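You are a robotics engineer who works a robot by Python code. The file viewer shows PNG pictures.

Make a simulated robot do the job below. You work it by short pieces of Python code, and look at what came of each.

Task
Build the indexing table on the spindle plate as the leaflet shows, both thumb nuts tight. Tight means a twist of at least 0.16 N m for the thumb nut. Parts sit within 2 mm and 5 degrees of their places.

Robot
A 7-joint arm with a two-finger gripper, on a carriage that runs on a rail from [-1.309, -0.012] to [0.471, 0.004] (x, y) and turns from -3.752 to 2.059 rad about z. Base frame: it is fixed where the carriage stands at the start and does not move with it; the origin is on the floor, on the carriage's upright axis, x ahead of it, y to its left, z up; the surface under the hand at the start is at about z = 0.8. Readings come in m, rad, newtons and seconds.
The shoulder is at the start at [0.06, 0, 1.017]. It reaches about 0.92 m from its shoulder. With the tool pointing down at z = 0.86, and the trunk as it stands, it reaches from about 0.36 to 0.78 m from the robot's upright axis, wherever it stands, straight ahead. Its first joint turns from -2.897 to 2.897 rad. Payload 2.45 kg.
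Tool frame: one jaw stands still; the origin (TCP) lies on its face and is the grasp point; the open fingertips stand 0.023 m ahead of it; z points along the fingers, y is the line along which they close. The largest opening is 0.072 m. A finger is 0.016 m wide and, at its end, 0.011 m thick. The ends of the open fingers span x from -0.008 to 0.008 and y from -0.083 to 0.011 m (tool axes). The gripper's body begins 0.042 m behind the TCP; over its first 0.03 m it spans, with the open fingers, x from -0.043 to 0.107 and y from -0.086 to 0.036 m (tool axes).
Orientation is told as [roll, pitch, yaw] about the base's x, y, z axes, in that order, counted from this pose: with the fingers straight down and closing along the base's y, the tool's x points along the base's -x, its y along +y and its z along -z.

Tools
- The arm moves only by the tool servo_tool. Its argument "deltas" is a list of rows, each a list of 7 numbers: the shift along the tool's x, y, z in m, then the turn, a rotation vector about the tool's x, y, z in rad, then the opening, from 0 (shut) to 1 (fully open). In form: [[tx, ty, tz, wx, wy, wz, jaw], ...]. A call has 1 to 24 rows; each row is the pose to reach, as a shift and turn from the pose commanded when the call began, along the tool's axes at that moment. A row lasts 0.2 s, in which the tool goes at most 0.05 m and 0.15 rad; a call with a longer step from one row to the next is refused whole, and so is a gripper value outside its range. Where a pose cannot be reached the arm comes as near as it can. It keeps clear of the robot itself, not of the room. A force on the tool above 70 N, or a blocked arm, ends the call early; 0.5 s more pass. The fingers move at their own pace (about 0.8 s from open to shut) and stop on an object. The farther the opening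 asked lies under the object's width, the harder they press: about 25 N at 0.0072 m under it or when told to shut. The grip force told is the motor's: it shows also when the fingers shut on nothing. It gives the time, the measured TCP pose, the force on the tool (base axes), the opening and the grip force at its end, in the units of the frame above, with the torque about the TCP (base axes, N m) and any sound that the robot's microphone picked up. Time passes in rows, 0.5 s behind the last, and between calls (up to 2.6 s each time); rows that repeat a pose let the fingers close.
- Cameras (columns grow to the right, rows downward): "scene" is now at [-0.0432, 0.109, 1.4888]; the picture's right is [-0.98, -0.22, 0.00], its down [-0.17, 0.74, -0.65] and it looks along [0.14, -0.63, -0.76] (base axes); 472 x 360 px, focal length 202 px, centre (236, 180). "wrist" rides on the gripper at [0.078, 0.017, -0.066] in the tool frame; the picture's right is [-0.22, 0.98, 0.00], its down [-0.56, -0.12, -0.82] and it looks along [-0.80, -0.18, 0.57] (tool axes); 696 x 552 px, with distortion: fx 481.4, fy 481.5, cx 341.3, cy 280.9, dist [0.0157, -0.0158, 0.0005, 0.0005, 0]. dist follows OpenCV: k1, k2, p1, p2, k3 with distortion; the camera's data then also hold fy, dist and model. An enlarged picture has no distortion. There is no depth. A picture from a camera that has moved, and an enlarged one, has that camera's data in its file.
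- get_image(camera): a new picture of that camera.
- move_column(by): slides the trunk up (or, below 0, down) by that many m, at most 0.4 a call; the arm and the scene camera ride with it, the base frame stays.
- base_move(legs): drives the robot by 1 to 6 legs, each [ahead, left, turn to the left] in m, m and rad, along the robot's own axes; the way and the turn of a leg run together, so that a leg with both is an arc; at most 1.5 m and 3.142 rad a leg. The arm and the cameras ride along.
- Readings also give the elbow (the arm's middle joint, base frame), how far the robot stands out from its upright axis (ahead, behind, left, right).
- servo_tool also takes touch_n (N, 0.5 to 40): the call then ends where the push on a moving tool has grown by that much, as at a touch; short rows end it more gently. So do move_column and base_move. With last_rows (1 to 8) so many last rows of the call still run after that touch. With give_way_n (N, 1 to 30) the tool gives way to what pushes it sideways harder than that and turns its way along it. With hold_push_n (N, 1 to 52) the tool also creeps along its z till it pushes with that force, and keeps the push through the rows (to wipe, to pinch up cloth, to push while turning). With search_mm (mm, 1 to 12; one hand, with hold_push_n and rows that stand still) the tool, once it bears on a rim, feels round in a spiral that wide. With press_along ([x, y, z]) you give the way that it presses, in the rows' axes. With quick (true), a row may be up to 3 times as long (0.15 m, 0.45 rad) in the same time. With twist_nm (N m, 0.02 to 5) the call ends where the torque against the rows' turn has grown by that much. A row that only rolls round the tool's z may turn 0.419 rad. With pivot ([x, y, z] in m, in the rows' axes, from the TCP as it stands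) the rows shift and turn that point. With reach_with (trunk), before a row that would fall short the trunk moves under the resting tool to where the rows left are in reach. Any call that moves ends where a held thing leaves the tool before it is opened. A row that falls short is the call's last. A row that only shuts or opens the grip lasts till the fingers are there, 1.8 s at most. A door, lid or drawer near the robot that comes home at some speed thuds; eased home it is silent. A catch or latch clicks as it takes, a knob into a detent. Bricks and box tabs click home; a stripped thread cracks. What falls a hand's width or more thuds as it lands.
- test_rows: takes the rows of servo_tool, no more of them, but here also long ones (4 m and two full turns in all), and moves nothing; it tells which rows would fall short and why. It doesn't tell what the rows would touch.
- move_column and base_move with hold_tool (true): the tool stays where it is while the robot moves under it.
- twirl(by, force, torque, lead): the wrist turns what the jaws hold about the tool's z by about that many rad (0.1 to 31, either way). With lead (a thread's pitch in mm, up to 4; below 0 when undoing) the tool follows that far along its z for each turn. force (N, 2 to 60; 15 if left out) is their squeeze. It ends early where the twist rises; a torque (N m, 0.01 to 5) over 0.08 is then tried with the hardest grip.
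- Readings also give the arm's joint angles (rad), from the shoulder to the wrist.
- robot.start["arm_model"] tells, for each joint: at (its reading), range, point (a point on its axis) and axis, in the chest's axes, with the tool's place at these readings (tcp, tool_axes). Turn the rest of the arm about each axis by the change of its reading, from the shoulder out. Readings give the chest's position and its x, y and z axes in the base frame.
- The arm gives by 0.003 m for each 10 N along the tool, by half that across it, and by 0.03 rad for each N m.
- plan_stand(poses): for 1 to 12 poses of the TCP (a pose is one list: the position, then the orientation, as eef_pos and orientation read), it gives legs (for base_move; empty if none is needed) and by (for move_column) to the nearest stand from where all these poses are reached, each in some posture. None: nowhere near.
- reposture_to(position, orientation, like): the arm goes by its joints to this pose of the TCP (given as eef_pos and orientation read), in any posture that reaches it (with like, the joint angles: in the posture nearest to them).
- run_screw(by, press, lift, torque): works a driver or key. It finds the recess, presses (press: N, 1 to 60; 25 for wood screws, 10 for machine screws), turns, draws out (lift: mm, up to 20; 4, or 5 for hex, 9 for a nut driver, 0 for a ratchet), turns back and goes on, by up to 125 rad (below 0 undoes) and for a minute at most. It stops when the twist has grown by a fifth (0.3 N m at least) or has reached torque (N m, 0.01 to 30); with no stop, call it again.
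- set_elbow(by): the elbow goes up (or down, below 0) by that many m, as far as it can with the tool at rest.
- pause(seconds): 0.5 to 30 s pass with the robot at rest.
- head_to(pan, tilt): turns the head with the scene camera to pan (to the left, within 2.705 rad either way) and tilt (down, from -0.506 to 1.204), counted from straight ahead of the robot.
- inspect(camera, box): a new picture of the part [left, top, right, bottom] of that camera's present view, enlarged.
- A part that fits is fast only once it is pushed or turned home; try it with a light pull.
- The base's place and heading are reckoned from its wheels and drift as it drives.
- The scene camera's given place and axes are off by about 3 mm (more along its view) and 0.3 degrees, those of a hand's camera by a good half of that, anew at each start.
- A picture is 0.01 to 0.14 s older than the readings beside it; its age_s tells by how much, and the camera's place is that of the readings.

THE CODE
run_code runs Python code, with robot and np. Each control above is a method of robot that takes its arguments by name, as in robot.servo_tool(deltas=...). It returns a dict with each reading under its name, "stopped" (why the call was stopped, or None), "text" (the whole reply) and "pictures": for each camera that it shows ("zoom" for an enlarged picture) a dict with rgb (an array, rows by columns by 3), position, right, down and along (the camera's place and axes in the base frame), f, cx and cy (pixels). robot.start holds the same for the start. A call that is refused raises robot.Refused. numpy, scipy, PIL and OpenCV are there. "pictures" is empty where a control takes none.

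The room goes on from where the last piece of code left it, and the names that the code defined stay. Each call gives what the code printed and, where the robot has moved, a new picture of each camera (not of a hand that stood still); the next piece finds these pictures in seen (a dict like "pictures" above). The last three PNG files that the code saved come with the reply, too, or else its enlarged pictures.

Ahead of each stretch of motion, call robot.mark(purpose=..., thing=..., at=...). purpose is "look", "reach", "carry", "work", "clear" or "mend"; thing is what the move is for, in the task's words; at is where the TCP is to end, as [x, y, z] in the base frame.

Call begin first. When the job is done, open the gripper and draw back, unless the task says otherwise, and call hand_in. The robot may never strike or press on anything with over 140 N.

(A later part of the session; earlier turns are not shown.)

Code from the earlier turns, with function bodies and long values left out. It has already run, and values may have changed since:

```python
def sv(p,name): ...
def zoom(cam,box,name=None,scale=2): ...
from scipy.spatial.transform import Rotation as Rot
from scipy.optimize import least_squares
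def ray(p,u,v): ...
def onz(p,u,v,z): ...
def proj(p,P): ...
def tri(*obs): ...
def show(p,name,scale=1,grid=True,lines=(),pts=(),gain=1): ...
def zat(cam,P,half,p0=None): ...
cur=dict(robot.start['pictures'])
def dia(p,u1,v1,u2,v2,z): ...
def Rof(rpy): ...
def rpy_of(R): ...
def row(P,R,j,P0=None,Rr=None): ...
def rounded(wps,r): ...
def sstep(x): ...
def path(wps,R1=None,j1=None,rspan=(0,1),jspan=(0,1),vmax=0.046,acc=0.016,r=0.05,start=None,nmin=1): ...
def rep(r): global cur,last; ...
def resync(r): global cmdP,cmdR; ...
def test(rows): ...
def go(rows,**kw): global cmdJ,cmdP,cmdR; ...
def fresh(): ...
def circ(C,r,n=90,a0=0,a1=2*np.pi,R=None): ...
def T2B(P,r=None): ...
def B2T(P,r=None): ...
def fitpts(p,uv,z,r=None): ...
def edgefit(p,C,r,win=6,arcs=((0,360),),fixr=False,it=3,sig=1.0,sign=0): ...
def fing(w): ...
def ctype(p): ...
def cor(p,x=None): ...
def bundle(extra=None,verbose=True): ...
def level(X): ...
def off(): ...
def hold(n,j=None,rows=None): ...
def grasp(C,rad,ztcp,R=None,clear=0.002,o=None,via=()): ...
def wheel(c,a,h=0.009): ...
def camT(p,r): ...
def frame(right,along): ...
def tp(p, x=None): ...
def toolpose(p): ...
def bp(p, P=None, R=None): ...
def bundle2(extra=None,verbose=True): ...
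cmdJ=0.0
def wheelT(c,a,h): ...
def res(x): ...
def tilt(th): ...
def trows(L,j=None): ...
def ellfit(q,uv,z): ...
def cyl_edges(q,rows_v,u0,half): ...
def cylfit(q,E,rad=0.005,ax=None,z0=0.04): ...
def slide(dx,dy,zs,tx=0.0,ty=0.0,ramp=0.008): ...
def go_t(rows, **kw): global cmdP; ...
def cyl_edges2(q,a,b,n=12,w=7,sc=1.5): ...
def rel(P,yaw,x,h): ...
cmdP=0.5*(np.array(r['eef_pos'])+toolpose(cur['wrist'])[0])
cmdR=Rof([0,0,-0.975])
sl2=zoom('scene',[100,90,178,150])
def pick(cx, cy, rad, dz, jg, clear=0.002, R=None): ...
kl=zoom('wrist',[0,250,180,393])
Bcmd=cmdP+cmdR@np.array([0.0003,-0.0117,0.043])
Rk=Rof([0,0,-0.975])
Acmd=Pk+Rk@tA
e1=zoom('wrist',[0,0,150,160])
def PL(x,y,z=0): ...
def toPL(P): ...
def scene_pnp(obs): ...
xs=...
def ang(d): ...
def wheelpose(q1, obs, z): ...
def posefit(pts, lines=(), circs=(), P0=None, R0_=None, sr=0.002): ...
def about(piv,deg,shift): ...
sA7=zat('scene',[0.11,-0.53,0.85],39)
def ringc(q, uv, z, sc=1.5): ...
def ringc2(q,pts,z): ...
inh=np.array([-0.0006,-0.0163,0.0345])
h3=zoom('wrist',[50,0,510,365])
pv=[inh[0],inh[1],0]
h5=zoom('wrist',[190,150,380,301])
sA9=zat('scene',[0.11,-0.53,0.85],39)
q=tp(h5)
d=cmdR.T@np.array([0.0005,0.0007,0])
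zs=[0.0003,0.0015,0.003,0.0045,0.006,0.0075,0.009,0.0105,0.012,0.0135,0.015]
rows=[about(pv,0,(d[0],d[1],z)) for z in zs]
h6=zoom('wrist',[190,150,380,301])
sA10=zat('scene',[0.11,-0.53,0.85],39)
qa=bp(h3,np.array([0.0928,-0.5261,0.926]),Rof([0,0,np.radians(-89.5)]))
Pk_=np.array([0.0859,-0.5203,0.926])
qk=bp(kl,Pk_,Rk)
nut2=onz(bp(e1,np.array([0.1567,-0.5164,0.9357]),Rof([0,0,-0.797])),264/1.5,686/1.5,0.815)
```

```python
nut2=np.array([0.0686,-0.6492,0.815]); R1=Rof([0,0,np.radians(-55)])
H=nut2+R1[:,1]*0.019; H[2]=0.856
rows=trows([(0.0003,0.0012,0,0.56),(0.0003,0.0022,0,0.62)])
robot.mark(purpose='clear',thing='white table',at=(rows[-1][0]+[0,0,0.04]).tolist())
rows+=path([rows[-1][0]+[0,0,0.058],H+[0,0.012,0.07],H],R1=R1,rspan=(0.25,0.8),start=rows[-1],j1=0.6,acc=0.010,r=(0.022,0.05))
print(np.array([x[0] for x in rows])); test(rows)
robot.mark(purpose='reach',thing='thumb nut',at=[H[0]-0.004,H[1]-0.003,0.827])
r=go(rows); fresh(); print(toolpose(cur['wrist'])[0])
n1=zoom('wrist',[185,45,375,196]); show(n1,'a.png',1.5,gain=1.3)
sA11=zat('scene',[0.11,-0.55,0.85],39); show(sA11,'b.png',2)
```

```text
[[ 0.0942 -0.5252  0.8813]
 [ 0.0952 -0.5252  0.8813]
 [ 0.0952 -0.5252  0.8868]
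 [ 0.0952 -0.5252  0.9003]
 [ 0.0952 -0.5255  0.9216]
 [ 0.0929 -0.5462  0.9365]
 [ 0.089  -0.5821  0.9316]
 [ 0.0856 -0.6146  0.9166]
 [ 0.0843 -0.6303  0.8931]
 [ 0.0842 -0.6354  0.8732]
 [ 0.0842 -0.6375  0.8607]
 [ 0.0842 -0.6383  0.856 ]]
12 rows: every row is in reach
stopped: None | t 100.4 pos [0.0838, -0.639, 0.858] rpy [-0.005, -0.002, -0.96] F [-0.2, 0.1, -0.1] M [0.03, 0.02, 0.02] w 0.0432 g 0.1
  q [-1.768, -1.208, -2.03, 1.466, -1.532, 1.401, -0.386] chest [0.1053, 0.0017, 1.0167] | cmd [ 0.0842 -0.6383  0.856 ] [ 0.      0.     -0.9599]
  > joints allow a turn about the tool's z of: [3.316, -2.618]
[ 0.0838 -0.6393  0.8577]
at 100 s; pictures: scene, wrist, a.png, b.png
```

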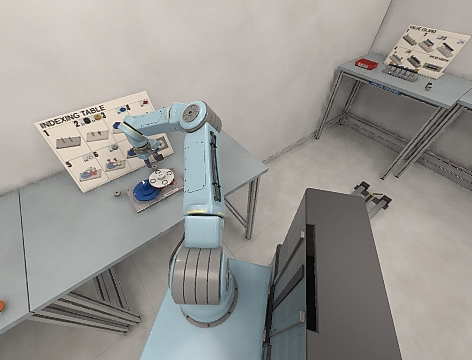

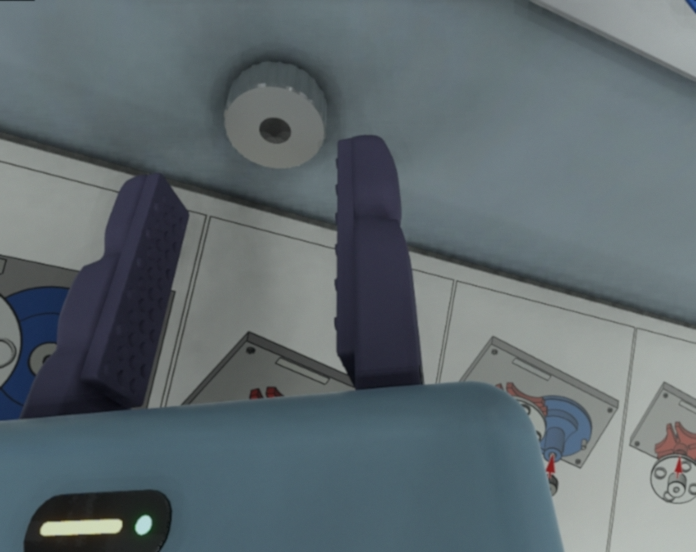

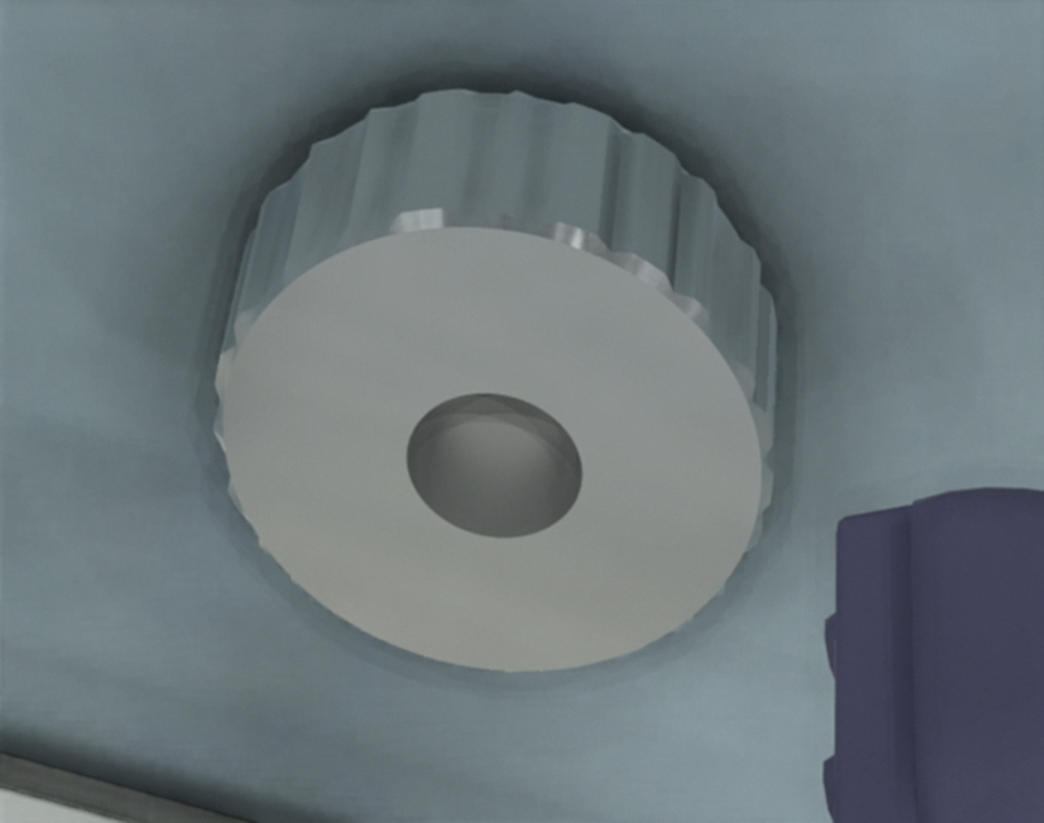

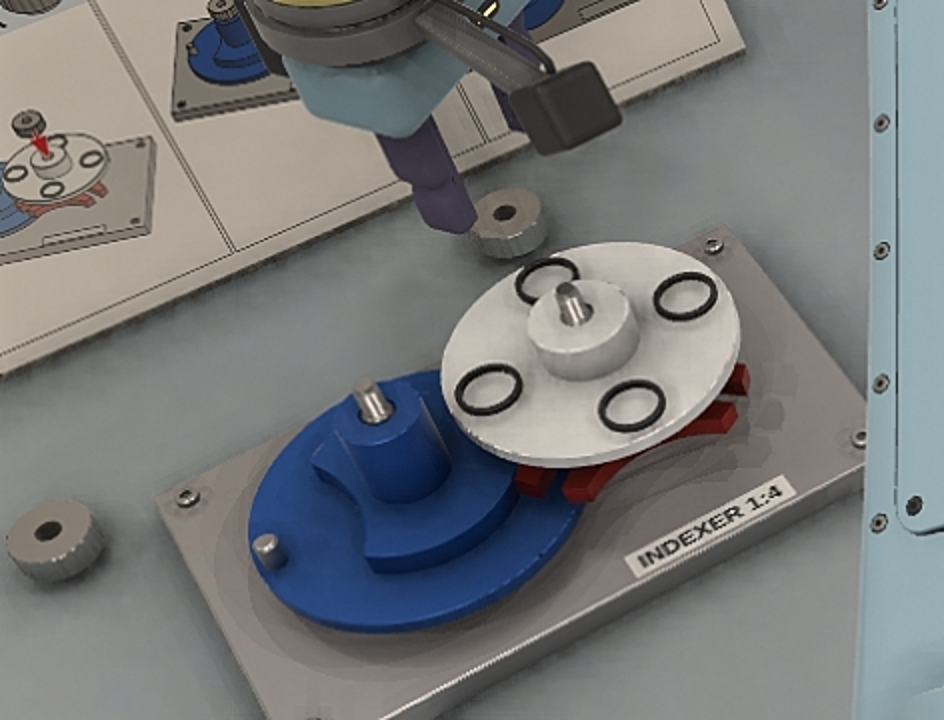

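```python
cmdP[2]=0.8575
q=tp(n1)
hole=[(406,458),(430,410),(485,393),(550,412),(583,472),(560,520),(503,538),(435,515)]
face=[(222,420),(260,315),(350,245),(460,227),(590,252),(700,330),(762,460),(725,585),(620,660),(520,671),(380,638),(270,545)]
kb=[(261,207),(313,146),(371,109),(420,93),(517,91),(573,102),(672,153),(759,258),(776,305)]
for z in (0.040,0.041,0.042,0.043): print(z,ellfit(q,hole,z)[:2],ellfit(q,face,z)[:2])
for z in (0.052,0.053,0.054,0.055): print('knurl bottom',z,ellfit(q,kb,z)[:2])
```

```text
0.04 (array([ 0.0015, -0.0182,  0.04  ]), np.float64(0.004369264892263737)) (array([ 0.0015, -0.0181,  0.04  ]), np.float64(0.013229856697586318))
0.041 (array([ 0.0008, -0.0185,  0.041 ]), np.float64(0.004409573082583159)) (array([ 0.0008, -0.0185,  0.041 ]), np.float64(0.013352019029914671))
0.042 (array([ 0.0001, -0.0188,  0.042 ]), np.float64(0.00444988029106057)) (array([ 0.0001, -0.0188,  0.042 ]), np.float64(0.013474180850997289))
0.043 (array([-0.0006, -0.0192,  0.043 ]), np.float64(0.004490186521562319)) (array([-0.0006, -0.0191,  0.043 ]), np.float64(0.013596342165838108))
knurl bottom 0.052 (array([ 0.0003, -0.0187,  0.052 ]), np.float64(0.01409883136193962))
knurl bottom 0.053 (array([-0.0004, -0.019 ,  0.053 ]), np.float64(0.014216090806037076))
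knurl bottom 0.054 (array([-0.001 , -0.0193,  0.054 ]), np.float64(0.014333344546631025))
knurl bottom 0.055 (array([-0.0017, -0.0196,  0.055 ]), np.float64(0.014450604886989757))
at 100 s; pictures: none, as the robot has not moved
```

```python
rows=pick(0.0005,-0.0186,0.014,0.0315,0.30,clear=0.002)
robot.mark(purpose='reach',thing='thumb nut',at=rows[-1][0].tolist())
r=go(rows); fresh(); n2=zoom('wrist',[185,100,385,259]); show(n2,'a.png',1.5,gain=1.3)
if 0.025<r['gripper_width']<0.029 and not r['stopped']:
    inh=np.array([0,-0.0137,0.026])
    H=Bcmd+[0.0003,0.0003,0.017]-cmdR@inh
    rows=path([cmdP+[0,0,0.112],H+[0,-0.02,0.008],H],r=0.045,vmax=0.03,acc=0.008)
    print(np.array([x[0] for x in rows]))
    robot.mark(purpose='carry',thing='thumb nut',at=[H[0],H[1],0.907])
    r=go(rows); fresh(); print(toolpose(cur['wrist'])[0],rpy_of(toolpose(cur['wrist'])[1]))
    n3=zoom('wrist',[195,20,385,171]); show(n3,'b.png',1.5,gain=1.2)
    n4=zoom('wrist',[185,100,385,259]); show(n4,'c.png',1.5,gain=1.3)
```

```text
stopped: None | t 102.6 pos [0.0792, -0.6407, 0.8252] rpy [-0.005, -0.001, -0.961] F [-0.5, 0.2, -1.0] M [0.01, 0.01, -0.04] w 0.0269 g 15.3
  q [-1.775, -1.258, -2.058, 1.452, -1.557, 1.361, -0.368] chest [0.1053, 0.0017, 1.0167] | cmd [ 0.0799 -0.6406  0.826 ] [ 0.      0.     -0.9599]
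  > joints allow a turn about the tool's z of: [3.316, -2.618]
[[ 0.0799 -0.6406  0.8314]
 [ 0.0799 -0.6406  0.8444]
 [ 0.0799 -0.6406  0.865 ]
 [ 0.0799 -0.6406  0.8933]
 [ 0.0805 -0.6339  0.9208]
 [ 0.0822 -0.6102  0.9353]
 [ 0.0844 -0.5817  0.9357]
 [ 0.0862 -0.5543  0.9336]
 [ 0.0872 -0.5346  0.9306]
 [ 0.0876 -0.5228  0.9275]
 [ 0.0876 -0.5185  0.926 ]]
stopped: None | t 105.1 pos [0.0868, -0.5184, 0.9258] rpy [-0.005, -0.001, -0.961] F [0.3, -0.1, -0.7] M [0.01, -0.02, 0.02] w 0.0269 g 15.3
  q [-1.518, -1.004, -1.861, 1.923, -1.477, 1.353, -0.176] chest [0.1057, 0.0008, 1.0158] | cmd [ 0.0876 -0.5185  0.926 ] [ 0.      0.     -0.9599]
  > joints allow a turn about the tool's z of: [3.491, -2.793]
[ 0.0884 -0.5193  0.9253] [-0.0026 -0.0015 -0.9579]
at 105 s; pictures: scene, wrist, a.png, b.png, c.png
```

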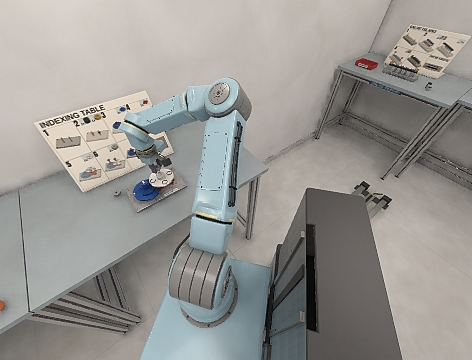

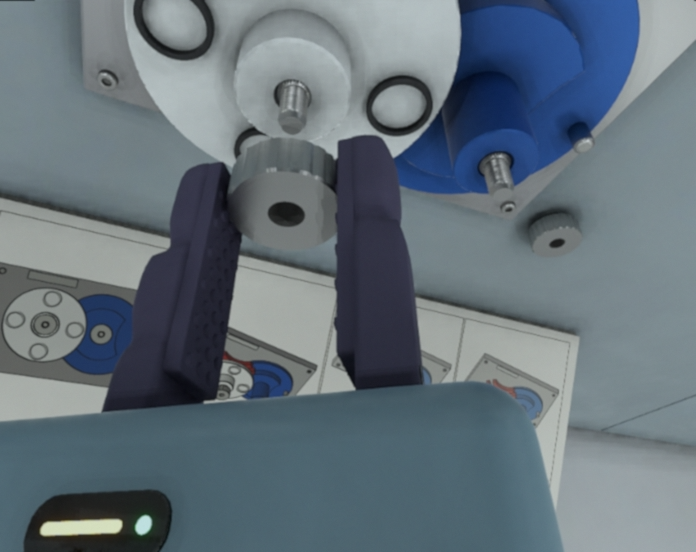

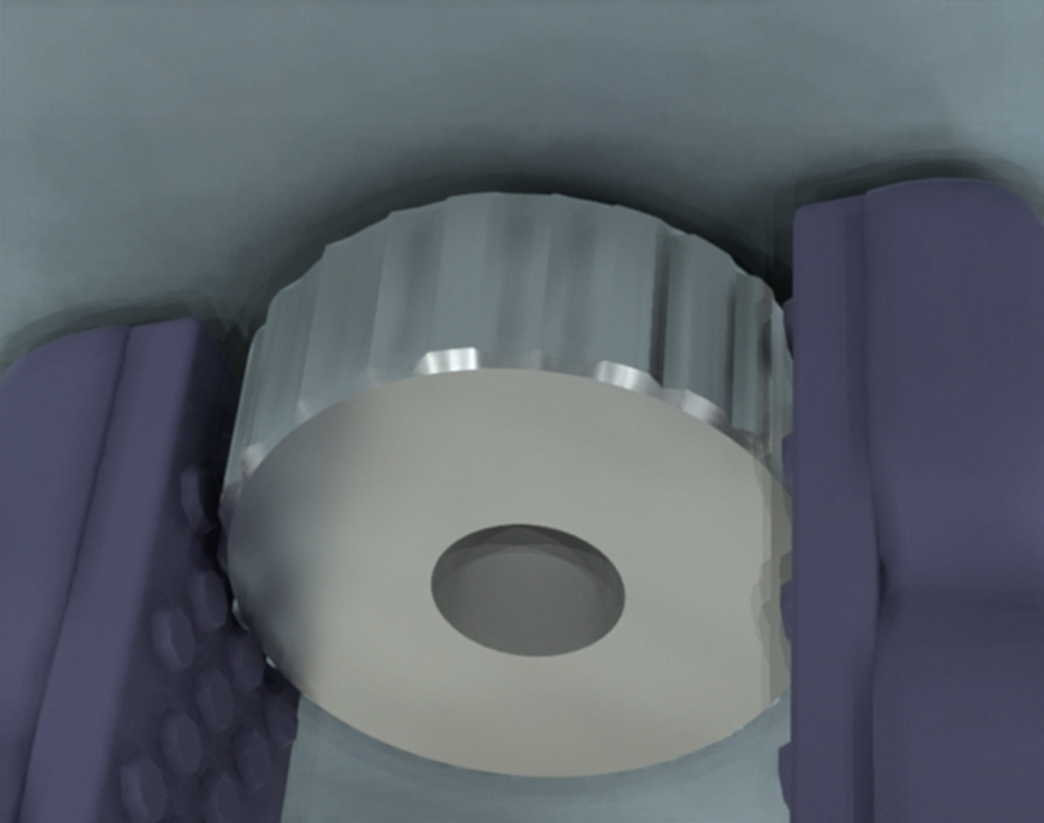

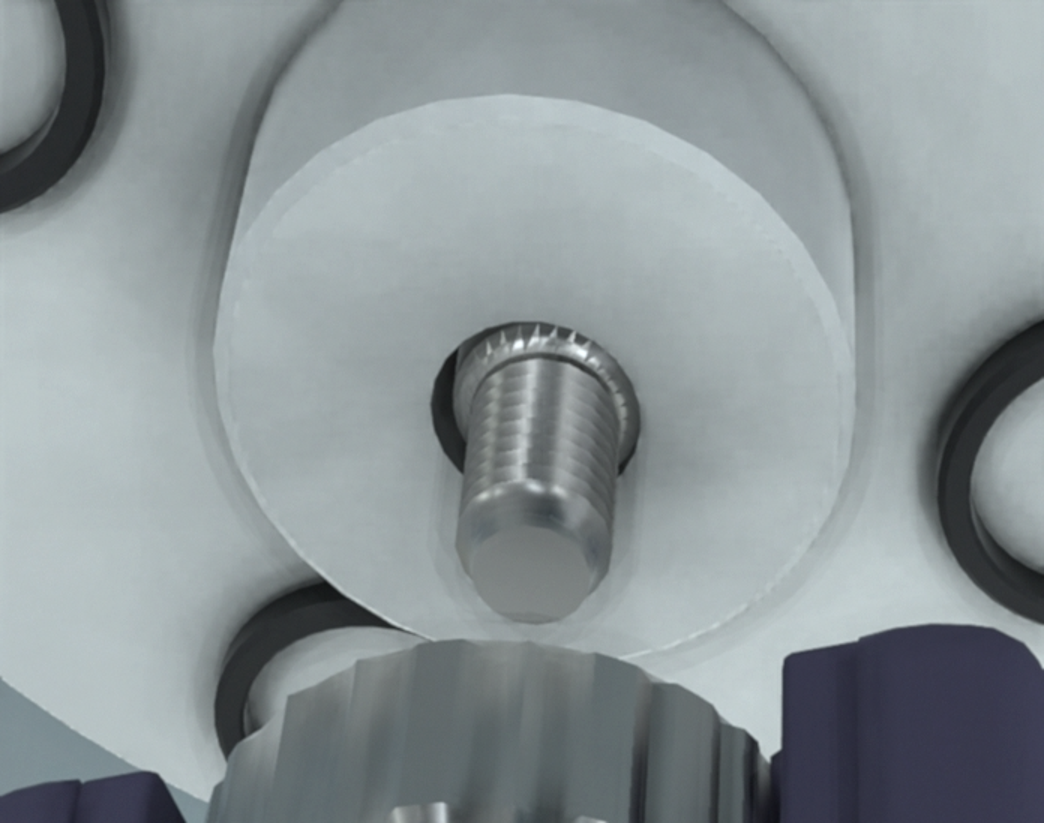

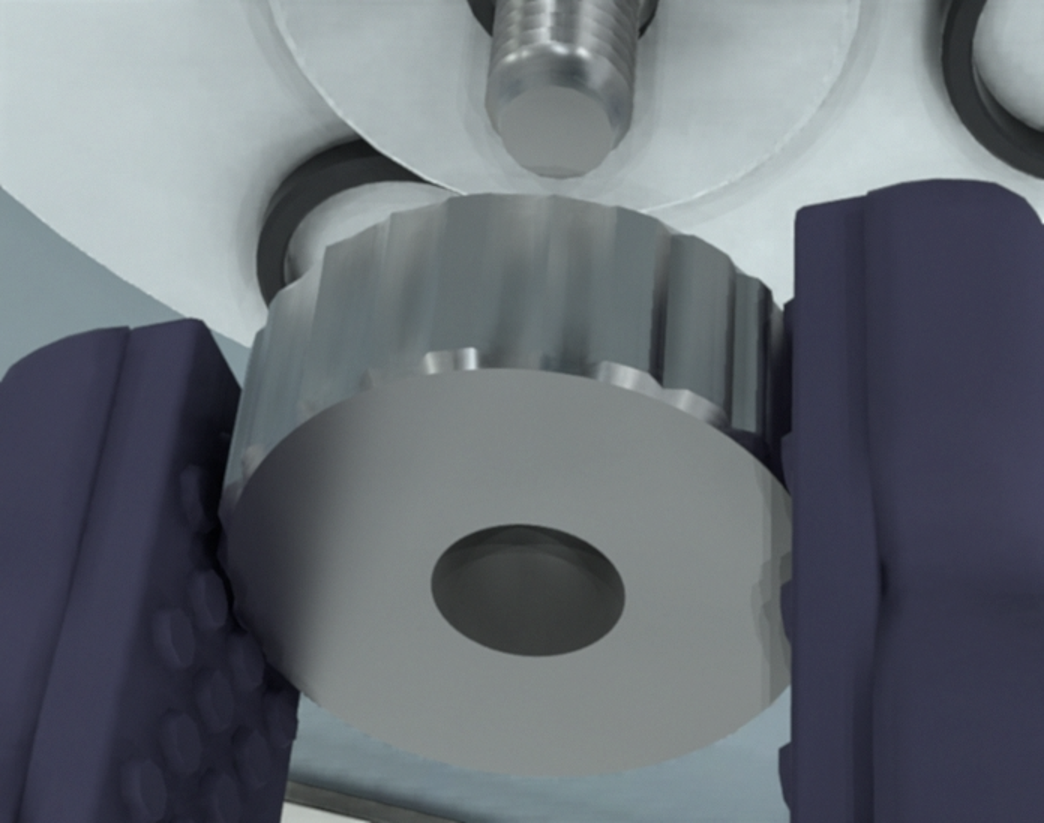

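```python
q=tp(n4)
hole=[(431,583),(458,540),(520,524),(590,543),(626,597),(600,640),(537,657),(465,636)]
for z in (0.009,0.0095,0.010,0.011): print('nut',z,ellfit(q,hole,z)[:2],ellfit(q,[(232,530),(270,445),(380,385),(490,368),(620,385),(740,445),(700,748),(560,777),(400,748),(300,693)],z)[:2])
q=tp(n3)
for z in (0.0415,0.0425,0.0435): 
    print('tip',z,ellfit(q,[(470,568),(487,538),(528,526),(572,540),(593,578),(575,611),(533,623),(490,607)],z)[:2],'hub',ellfit(q,[(215,350),(250,222),(350,133),(510,94),(680,140),(800,245),(856,390),(235,470),(845,490)],z+0.015)[:2])
P,R=posefit([(n3,Bcmd,531,574),(cur['wrist'],Acmd,503*1.5,194*1.5),(cur['wrist'],PL(.1,-.06,.003),508.5*1.5,207.5*1.5),(cur['wrist'],PL(-.1,-.06,.003),106*1.5,79.5*1.5)])
print((Bcmd-P)@R, rpy_of(R))
```

```text
nut 0.009 (array([ 0.0008, -0.0131,  0.009 ]), np.float64(0.004361151555450465)) (array([ 0.0008, -0.0131,  0.009 ]), np.float64(0.013290047435154093))
nut 0.0095 (array([ 0.0003, -0.0133,  0.0095]), np.float64(0.004389372528430391)) (array([ 0.0003, -0.0133,  0.0095]), np.float64(0.013376025706579864))
nut 0.01 (array([-0.0002, -0.0135,  0.01  ]), np.float64(0.004417593511161206)) (array([-0.0002, -0.0135,  0.01  ]), np.float64(0.013462003667313305))
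nut 0.011 (array([-0.0013, -0.0139,  0.011 ]), np.float64(0.004474035506824285)) (array([-0.0012, -0.0139,  0.011 ]), np.float64(0.013633958655857587))
tip 0.0415 (array([ 0.0011, -0.0137,  0.0415]), np.float64(0.0029616786998032966)) hub (array([ 0.0003, -0.0146,  0.0565]), np.float64(0.017071551360600436))
tip 0.0425 (array([ 0.0004, -0.014 ,  0.0425]), np.float64(0.0029886548158872483)) hub (array([-0.0003, -0.0149,  0.0575]), np.float64(0.017208408303405913))
tip 0.0435 (array([-0.0003, -0.0143,  0.0435]), np.float64(0.003015630809069957)) hub (array([-0.001 , -0.0151,  0.0585]), np.float64(0.01734526466736405))
pose fit [ 0.0002 -0.0002 -0.0006 -0.0094 -0.0013  0.0068] [ 0.1 -0.2 -0.4 -4.7 -0.6  1.4 -0.2 -0.9  0.1 -0.5 -0.   0.7  0.2  0.6]
[ 0.0007 -0.014   0.0425] [-0.0044 -0.0084 -0.9531]
at 105 s; pictures: none, as the robot has not moved
```

```python
def nutrows(cn,cs,zs,fix):
    Rn=Rot.from_rotvec(fix).as_matrix()@cmdR; pv=np.array([cn[0],cn[1],0.022])
    return [(cmdP+cmdR@np.array([cs[0],cs[1],0.022+z])-Rn@pv,Rn,cmdJ) for z in zs]
rows=nutrows((0.0001,-0.0134),(0.0005,-0.0140),[0.004,0.009,0.013,0.0155,0.017,0.0185,0.020,0.0212,0.0224,0.0236,0.0248],[0.005,0.001,0])
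robot.mark(purpose='carry',thing='thumb nut',at=[*rows[-1][0][:2],0.906])
r=go_t(rows,touch_n=4); fresh(); print(toolpose(cur['wrist'])[0],cmdP)
n5=zoom('wrist',[170,60,420,258]); show(n5,'a.png',1.5,gain=1.2)
sN=zat('scene',[0.09,-0.53,0.87],39); show(sN,'b.png',2)
```

```text
stopped: stopped in row 11: the force on the tool changed by as much as was asked; the commanded pose now lies on the row's line, as far along as the tool got | t 108.0 pos [0.0857, -0.5185, 0.903] rpy [-0.004, -0.003, -0.96] F [0.0, -0.3, 0.0] M [0.02, -0.01, 0.0] w 0.0269 g 14.9
  q [-1.532, -1.038, -1.897, 1.936, -1.511, 1.316, -0.14] chest [0.1057, 0.0009, 1.0158] | cmd [ 0.0857 -0.5185  0.903 ] [ 0.002   0.0047 -0.9599]
  > joints allow a turn about the tool's z of: [3.142, -2.793]
  > stopped in row 11: the force on the tool changed by as much as was asked; the commanded pose now lies on the row's line, as far along as the tool got
[ 0.0873 -0.5186  0.9014] [ 0.0869 -0.5186  0.9032]
at 108 s; pictures: scene, wrist, a.png, b.png
```

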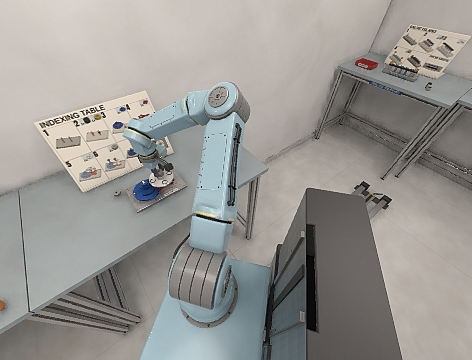

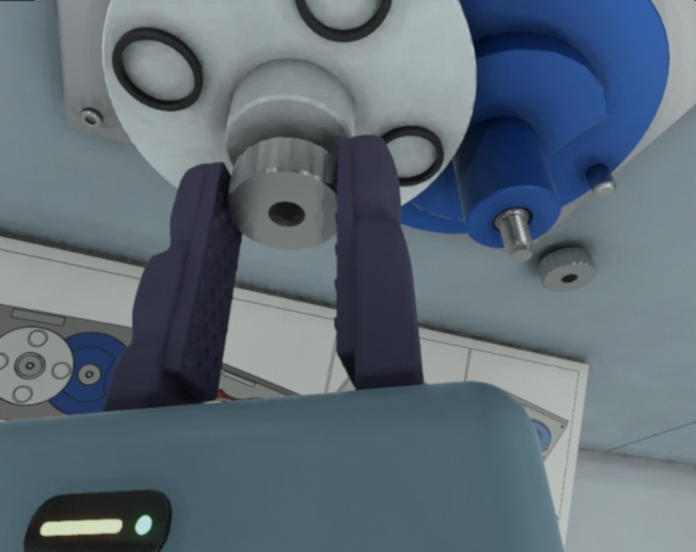

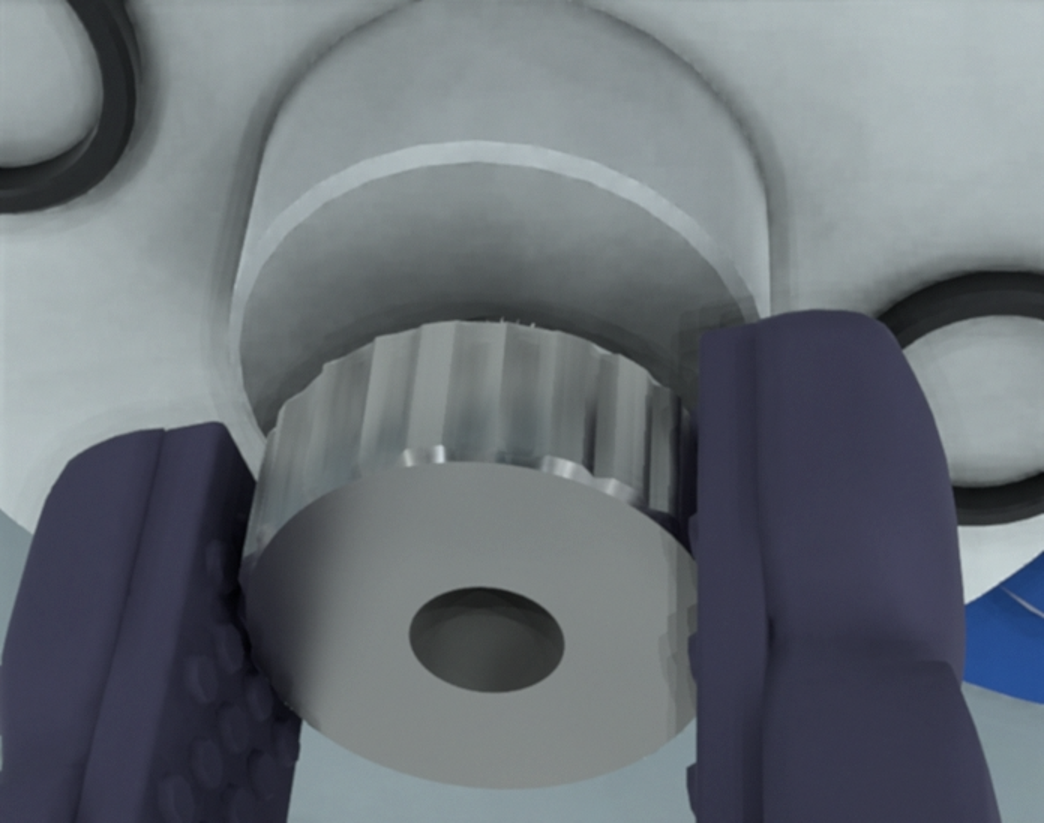

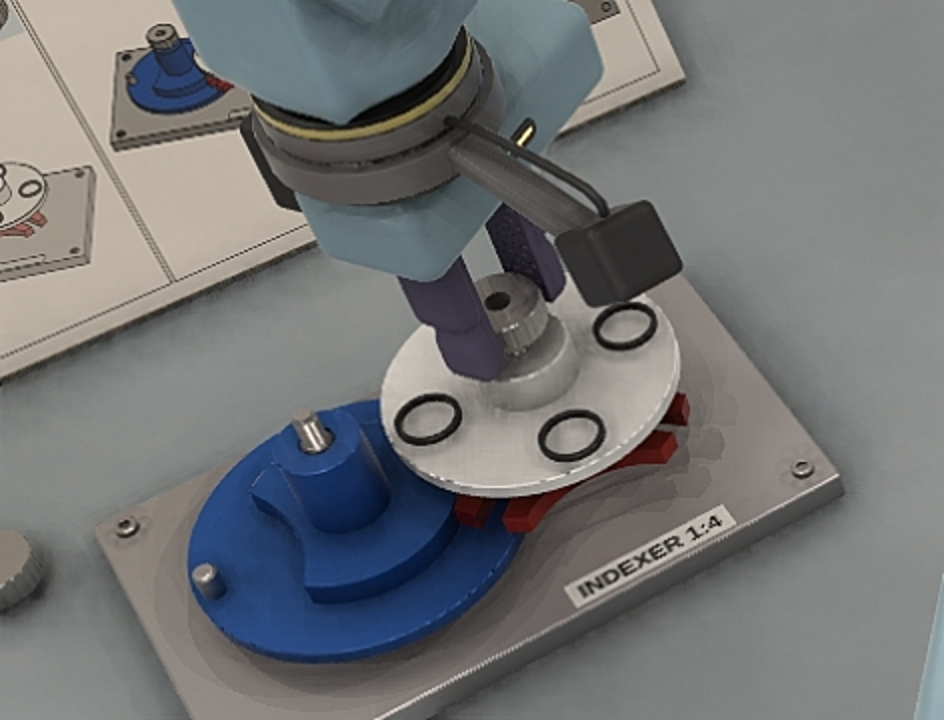

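```python
robot.mark(purpose='work',thing='thumb nut',at=[*cmdP[:2],0.895])
r=robot.twirl(by=31,force=15,torque=0.24,lead=1.25); rep(r); fresh(); print(toolpose(cur['wrist'])[0])
n6=zoom('wrist',[170,60,420,258]); show(n6,'a.png',1.5,gain=1.2)
sN=zat('scene',[0.09,-0.53,0.87],39); show(sN,'b.png',2)
```

```text
stopped: the arm has no room for the strokes | t 151.9 pos [0.0601, -0.5333, 0.9016] rpy [-0.006, -0.01, 2.545] F [-4.2, 12.1, -0.3] M [0.08, 0.07, 0.19] w 0.0265 g 25.1
  q [-1.6, -0.916, -2.11, 1.859, -1.283, 1.157, 2.498] chest [0.1052, 0.0017, 1.0158] | cmd [ 0.0869 -0.5186  0.9032] [ 0.002   0.0047 -0.9599]
  > fingers rolled: 4.485
  > strokes: 7
  > stopped: the arm has no room for the strokes
[ 0.0602 -0.5328  0.9007]
at 152 s; pictures: scene, wrist, a.png, b.png
```

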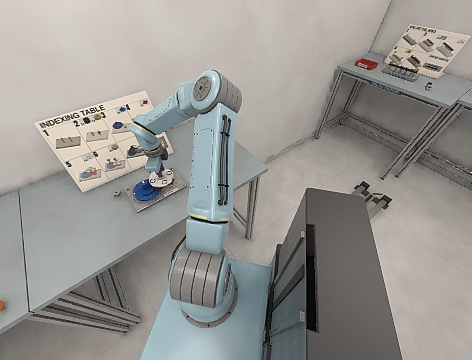

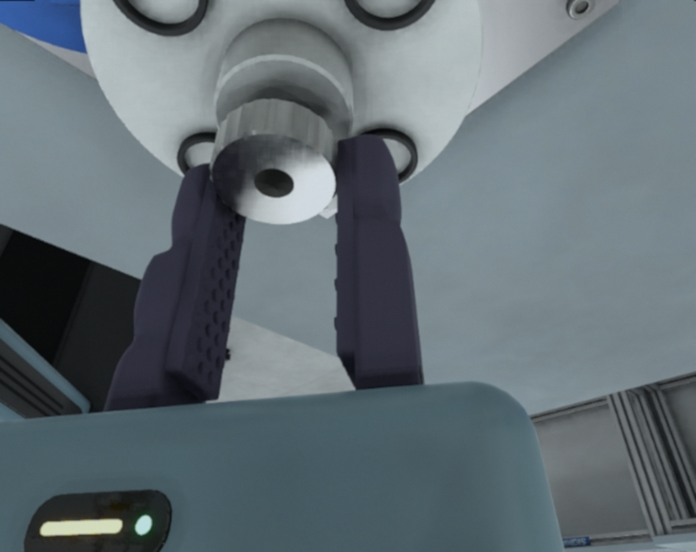

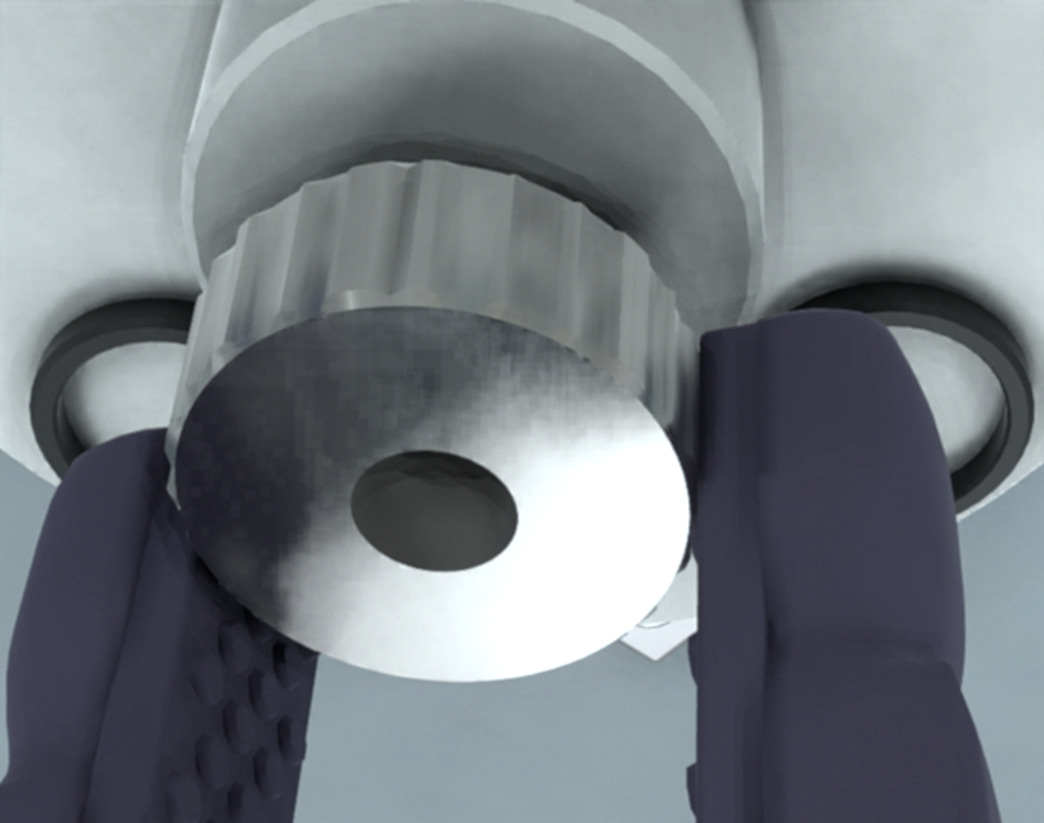

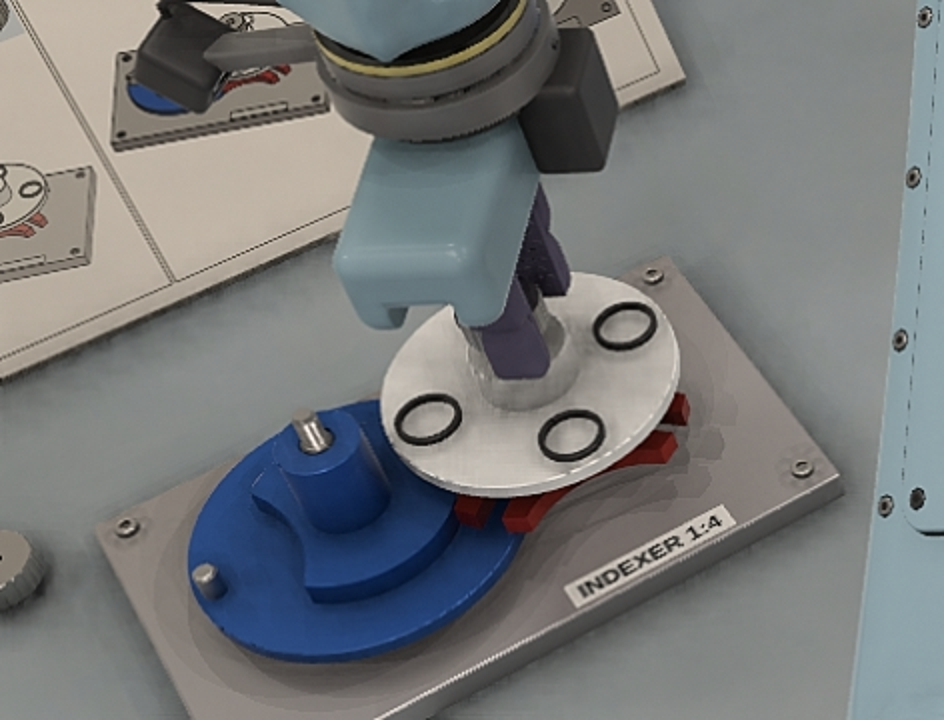

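```python
print(r['text'])
def circ3(q,uv,rad,c0,free_tilt=False):
    uv=np.array(uv)/1.5
    def res(x):
        n=np.array([x[3],x[4],1.]) if free_tilt else np.array([0,0,1.]); n=n/np.linalg.norm(n); out=[]
        for u,v in uv:
            o,d=ray(q,u,v); P=o+d*((x[:3]-o)@n)/(d@n); out.append((np.linalg.norm(P-x[:3])-rad)*1e3)
        return np.r_[out,x[3:]*0.01]
    s=least_squares(res,np.r_[c0,0,0],x_scale=.001); return s.x,np.abs(s.fun).max()
RF=0.0134
f6=[(176,470),(205,385),(290,325),(400,306),(510,325),(620,385),(690,500),(660,605),(570,662),(460,682),(340,660),(230,590)]
hub6=[(182,170),(200,95),(260,25),(660,30),(730,120),(763,225)]
print('now  nut',circ3(tp(n6),f6,RF,[0.006,-0.013,0.01]),circ3(tp(n6),f6,RF,[0.006,-0.013,0.01],True),'hub',circ3(tp(n6),hub6,0.017,[0.006,-0.013,0.034]))
f5=[(250,590),(285,520),(380,470),(470,462),(560,478),(660,525),(650,757),(510,789),(390,770),(300,715)]
hub5=[(231,310),(255,240),(340,170),(490,141),(620,170),(720,245),(765,320)]
print('before nut',circ3(tp(n5),f5,RF,[0.0,-0.013,0.01]),circ3(tp(n5),f5,RF,[0.0,-0.013,0.01],True),'hub',circ3(tp(n5),hub5,0.017,[0.0,-0.013,0.034]))
print(rpy_of(toolpose(cur['wrist'])[1]))
sN2=zoom('scene',[135,150,185,188]); show(sN2,'a.png',2)
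```

```text
time: 151.9
eef_pos: [0.0601, -0.5333, 0.9016]
orientation: [-0.006, -0.01, 2.545]
contact_force: [-4.2, 12.1, -0.3]
moment: [0.08, 0.07, 0.19]
gripper_width: 0.0265
grip_force: 25.1
joint angles: [-1.6, -0.916, -2.11, 1.859, -1.283, 1.157, 2.498]
elbow: [-0.0809, -0.2947, 1.2481]
trunk travel left (down, up): [-0.499, 0.091]
robot x, y, heading: [0.1025, -0.0014, -0.866]
stands out: [0.486, 1.136, 0.519, 1.325]
chest position: [0.1052, 0.0017, 1.0158]
chest axes: [[0.6486, -0.7612, 0.0008], [0.7612, 0.6486, -0.0003], [-0.0002, 0.0008, 1.0]]
head pan, tilt: [-1.351, 0.864]
fingers rolled: 4.485
strokes: 7
stopped: the arm has no room for the strokes
now  nut (array([ 0.0094, -0.0132,  0.0105,  0.    ,  0.    ]), np.float64(0.227752767326634)) (array([ 0.01  , -0.0129,  0.0097,  0.0141,  0.0148]), np.float64(0.1598746829717737)) hub (array([ 0.0099, -0.0124,  0.0331,  0.    ,  0.    ]), np.float64(0.19181652456792472))
before nut (array([ 0.    , -0.0132,  0.0098,  0.    ,  0.    ]), np.float64(0.18902227332699348)) (array([ 0.0002, -0.0132,  0.0095, -0.    ,  0.0119]), np.float64(0.13316500467008482)) hub (array([ 0.0002, -0.0137,  0.0318,  0.    ,  0.    ]), np.float64(0.1297882494149978))
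[-0.0046 -0.012   2.546 ]
at 152 s; pictures: a.png
```

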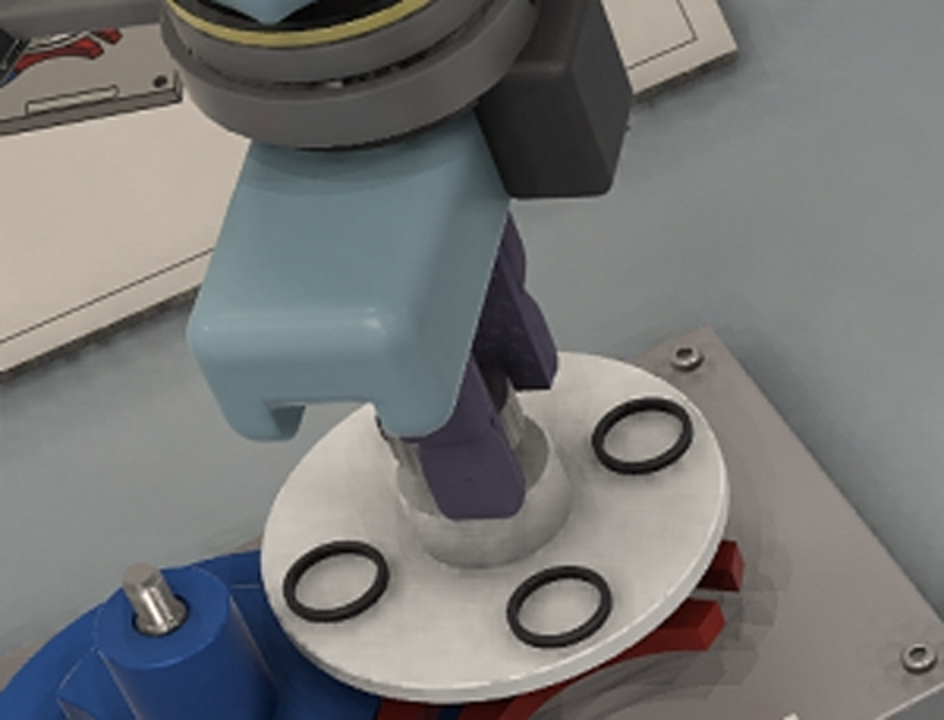

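```python
cmdP=np.array([0.0602,-0.5330,0.9012])+np.array([0.0005,-0.0015,0]); cmdR=Rof([-0.004,-0.009,2.545]); cmdJ=0.0
Rl=Rof([0,0,2.545]); NB=np.array([0.0602,-0.5330,0.9012])+Rof([-0.005,-0.011,2.546])@np.array([0.0096,-0.013,0.015]); print('nut axis',NB)
def nutpose(N,R,gap,z): 
    P=N+R[:,1]*(0.0135+gap); P[2]=z; return P
T=nutpose(NB,Rl,0.004,0.9012)
rows=[(cmdP+Rl[:,1]*0.001,cmdR,0.42),(cmdP*0.6+T*0.4+Rl[:,1]*0.001,Rl,0.49),(cmdP*0.15+T*0.85,Rl,0.49),(T,Rl,0.49)]
robot.mark(purpose='mend',thing='thumb nut',at=T.tolist())
r=go(rows); fresh(); print(toolpose(cur['wrist'])[0],rpy_of(toolpose(cur['wrist'])[1]))
n7=zoom('wrist',[160,60,410,258]); show(n7,'a.png',1.5,gain=1.1)
sN=zat('scene',[0.09,-0.53,0.87],39); show(sN,'b.png',2)
```

```text
nut axis [ 0.0753 -0.5275  0.8862]
stopped: None | t 153.0 pos [0.0677, -0.545, 0.9028] rpy [0.004, -0.002, 2.536] F [-0.4, -0.4, 0.1] M [-0.02, 0.01, -0.01] w 0.0351 g 0.0
  q [-1.623, -0.925, -2.112, 1.831, -1.285, 1.155, 2.512] chest [0.1052, 0.0016, 1.0163] | cmd [ 0.0655 -0.5419  0.9012] [0.    0.    2.545]
  > joints allow a turn about the tool's z of: [0.524, -5.411]
[ 0.0665 -0.5435  0.9005] [ 0.0055 -0.0013  2.5352]
at 153 s; pictures: scene, wrist, a.png, b.png
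```

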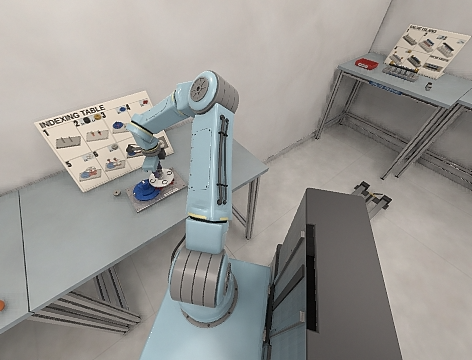

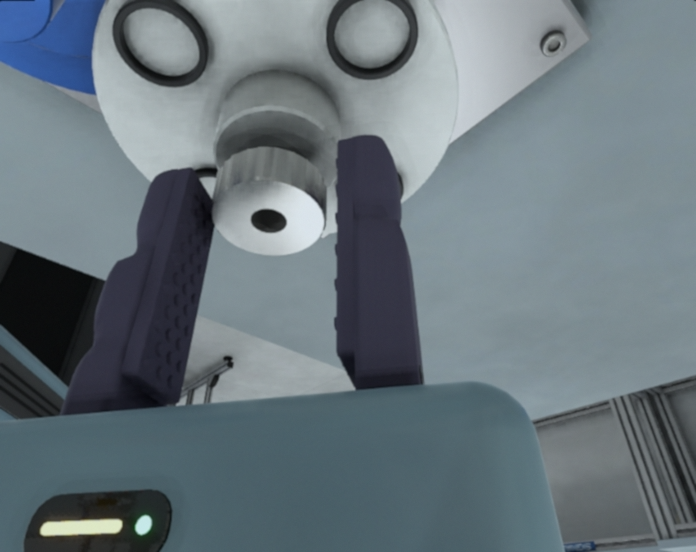

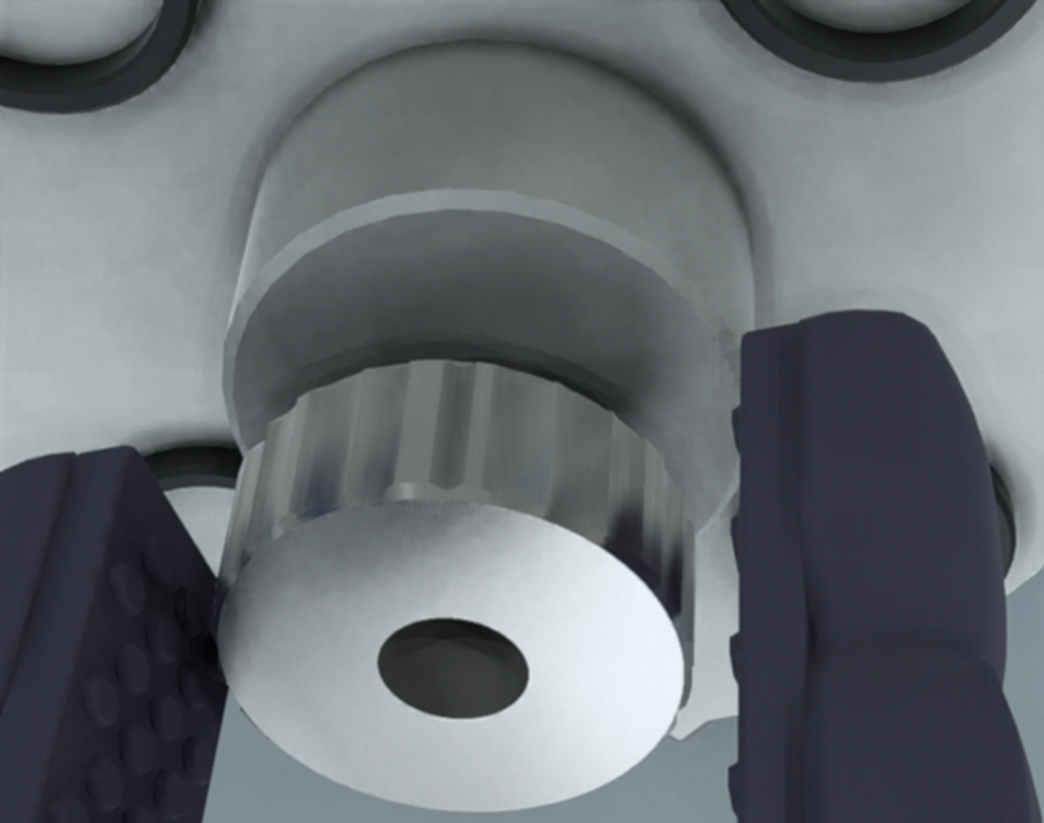

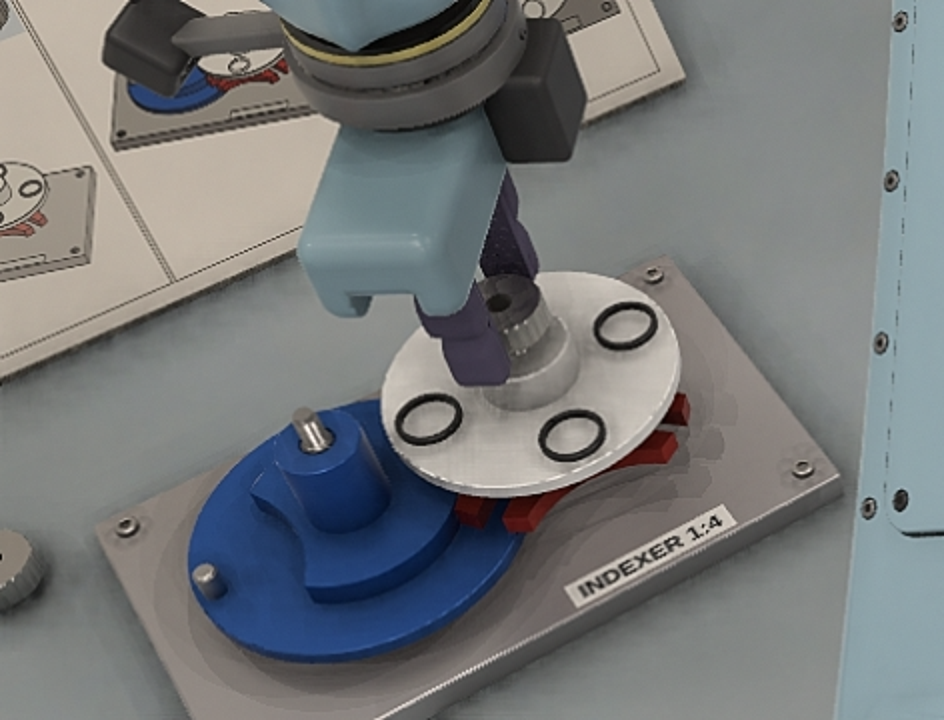

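```python
def nutfit(p,uv0=None,c0=None,z0=None):
    # hole in the nut's top face, found by its dark blob; depth from the known sizes
    q=tp(p); img=np.asarray(p['rgb']).astype(float).mean(2)
    C=onz(q,uv0[0]/1.5,uv0[1]/1.5,z0)
    C,rr,e=edgefit(q,C,0.0044,win=10,sign=1,it=4)
    return C,rr,e
for p,uv in ((n4,(528,590)),(n5,(487,639)),(n6,(434,511)),(n7,(453,668))):
    C,rr,e=nutfit(p,uv,z0=0.010); o=tp(p)['position']; print(C,round(rr,6),e,'scaled',o+(C-o)*0.0044/rr)
f7=[(220,635),(250,565),(330,515),(430,500),(540,517),(630,575),(683,665),(650,750),(560,800),(470,812),(350,790),(260,725)]
hub7=[(223,380),(240,305),(330,218),(460,187),(590,215),(690,285)]
print(circ3(tp(n7),f7,RF,[0.0,-0.018,0.01]),circ3(tp(n7),hub7,0.017,[0.0,-0.018,0.034]))
c=circ3(tp(n7),f7,RF,[0.0,-0.018,0.01])[0][:3]
print(T2B(c),toolpose(n7)[0]+toolpose(n7)[1]@c)
```

```text
[-0.0003 -0.0135  0.01  ] 0.004394 1.6378552083833563e-06 scaled [-0.0004 -0.0135  0.0101]
[-0.0002 -0.0134  0.01  ] 0.004372 1.87736541644749e-06 scaled [-0.0007 -0.0136  0.0105]
[ 0.0098 -0.013   0.01  ] 0.004342 2.2920218372279085e-05 scaled [ 0.0089 -0.0134  0.011 ]
[-0.0016 -0.0184  0.01  ] 0.004307 6.638988459204895e-06 scaled [-0.0033 -0.0191  0.0117]
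(array([-0.0027, -0.0189,  0.0111,  0.    ,  0.    ]), np.float64(0.3028079617205214)) (array([-0.0038, -0.019 ,  0.0346,  0.    ,  0.    ]), np.float64(0.11311862110277224))
[ 0.0761 -0.528   0.8916] [ 0.075  -0.5265  0.8893]
at 153 s; pictures: none, as the robot has not moved
```

```python
cmdP=np.array([0.0670,-0.5440,0.9015]); cmdR=Rof([0.004,-0.0015,2.536]); cmdJ=0.49
NB=cmdP+cmdR@np.array([-0.003,-0.019,0.015]); print(NB)
YAW=2.536; RAD=0.0135; JO=0.50
def ease(total,vmax,acc):
    n=1
    while True:
        v=np.array([min(vmax,acc*(i+1),acc*(n-i)) for i in range(n)])
        if v.sum()>=abs(total): return np.cumsum(v)/v.sum()
        n+=1
def pose_n(yaw,gap,z,j): R=Rof([0,0,yaw]); return (nutpose(NB,R,gap,z),R,j)
def backrows(y0,y1,z,gap=0.0042):
    return [pose_n(y0+(y1-y0)*f,gap,z,JO) for f in ease(y1-y0,0.41,0.2)]
Y0=2.536+5.1; Y1=2.45
rows=[pose_n(YAW+0.1,0.0045,0.9015,JO)]+backrows(YAW+0.1,Y0,0.9005)
print(len(rows)); test(rows)
robot.mark(purpose='work',thing='thumb nut',at=rows[-1][0].tolist())
try:
    r=go(rows); YAW=Y0; fresh(); print(toolpose(cur['wrist'])[0],rpy_of(toolpose(cur['wrist'])[1]))
    n8=zoom('wrist',[160,60,410,258]); show(n8,'a.png',1.5,gain=1.1)
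except robot.Refused as e: print('refused',e)
```

```text
[ 0.0753 -0.5267  0.8864]
15
15 rows: would fall short: row 10, 11, 12, 13, 14, 15 (row 10: joint 3, 7 at its end (1 is at the shoulder); short by 0.002 m and 2.234 rad; another posture of the arm reaches the last pose; with reach_with the robot looks for a place from which the rows are in reach)
refused row 2 steps farther than a row can; nothing moved
at 153 s; pictures: scene, wrist
```

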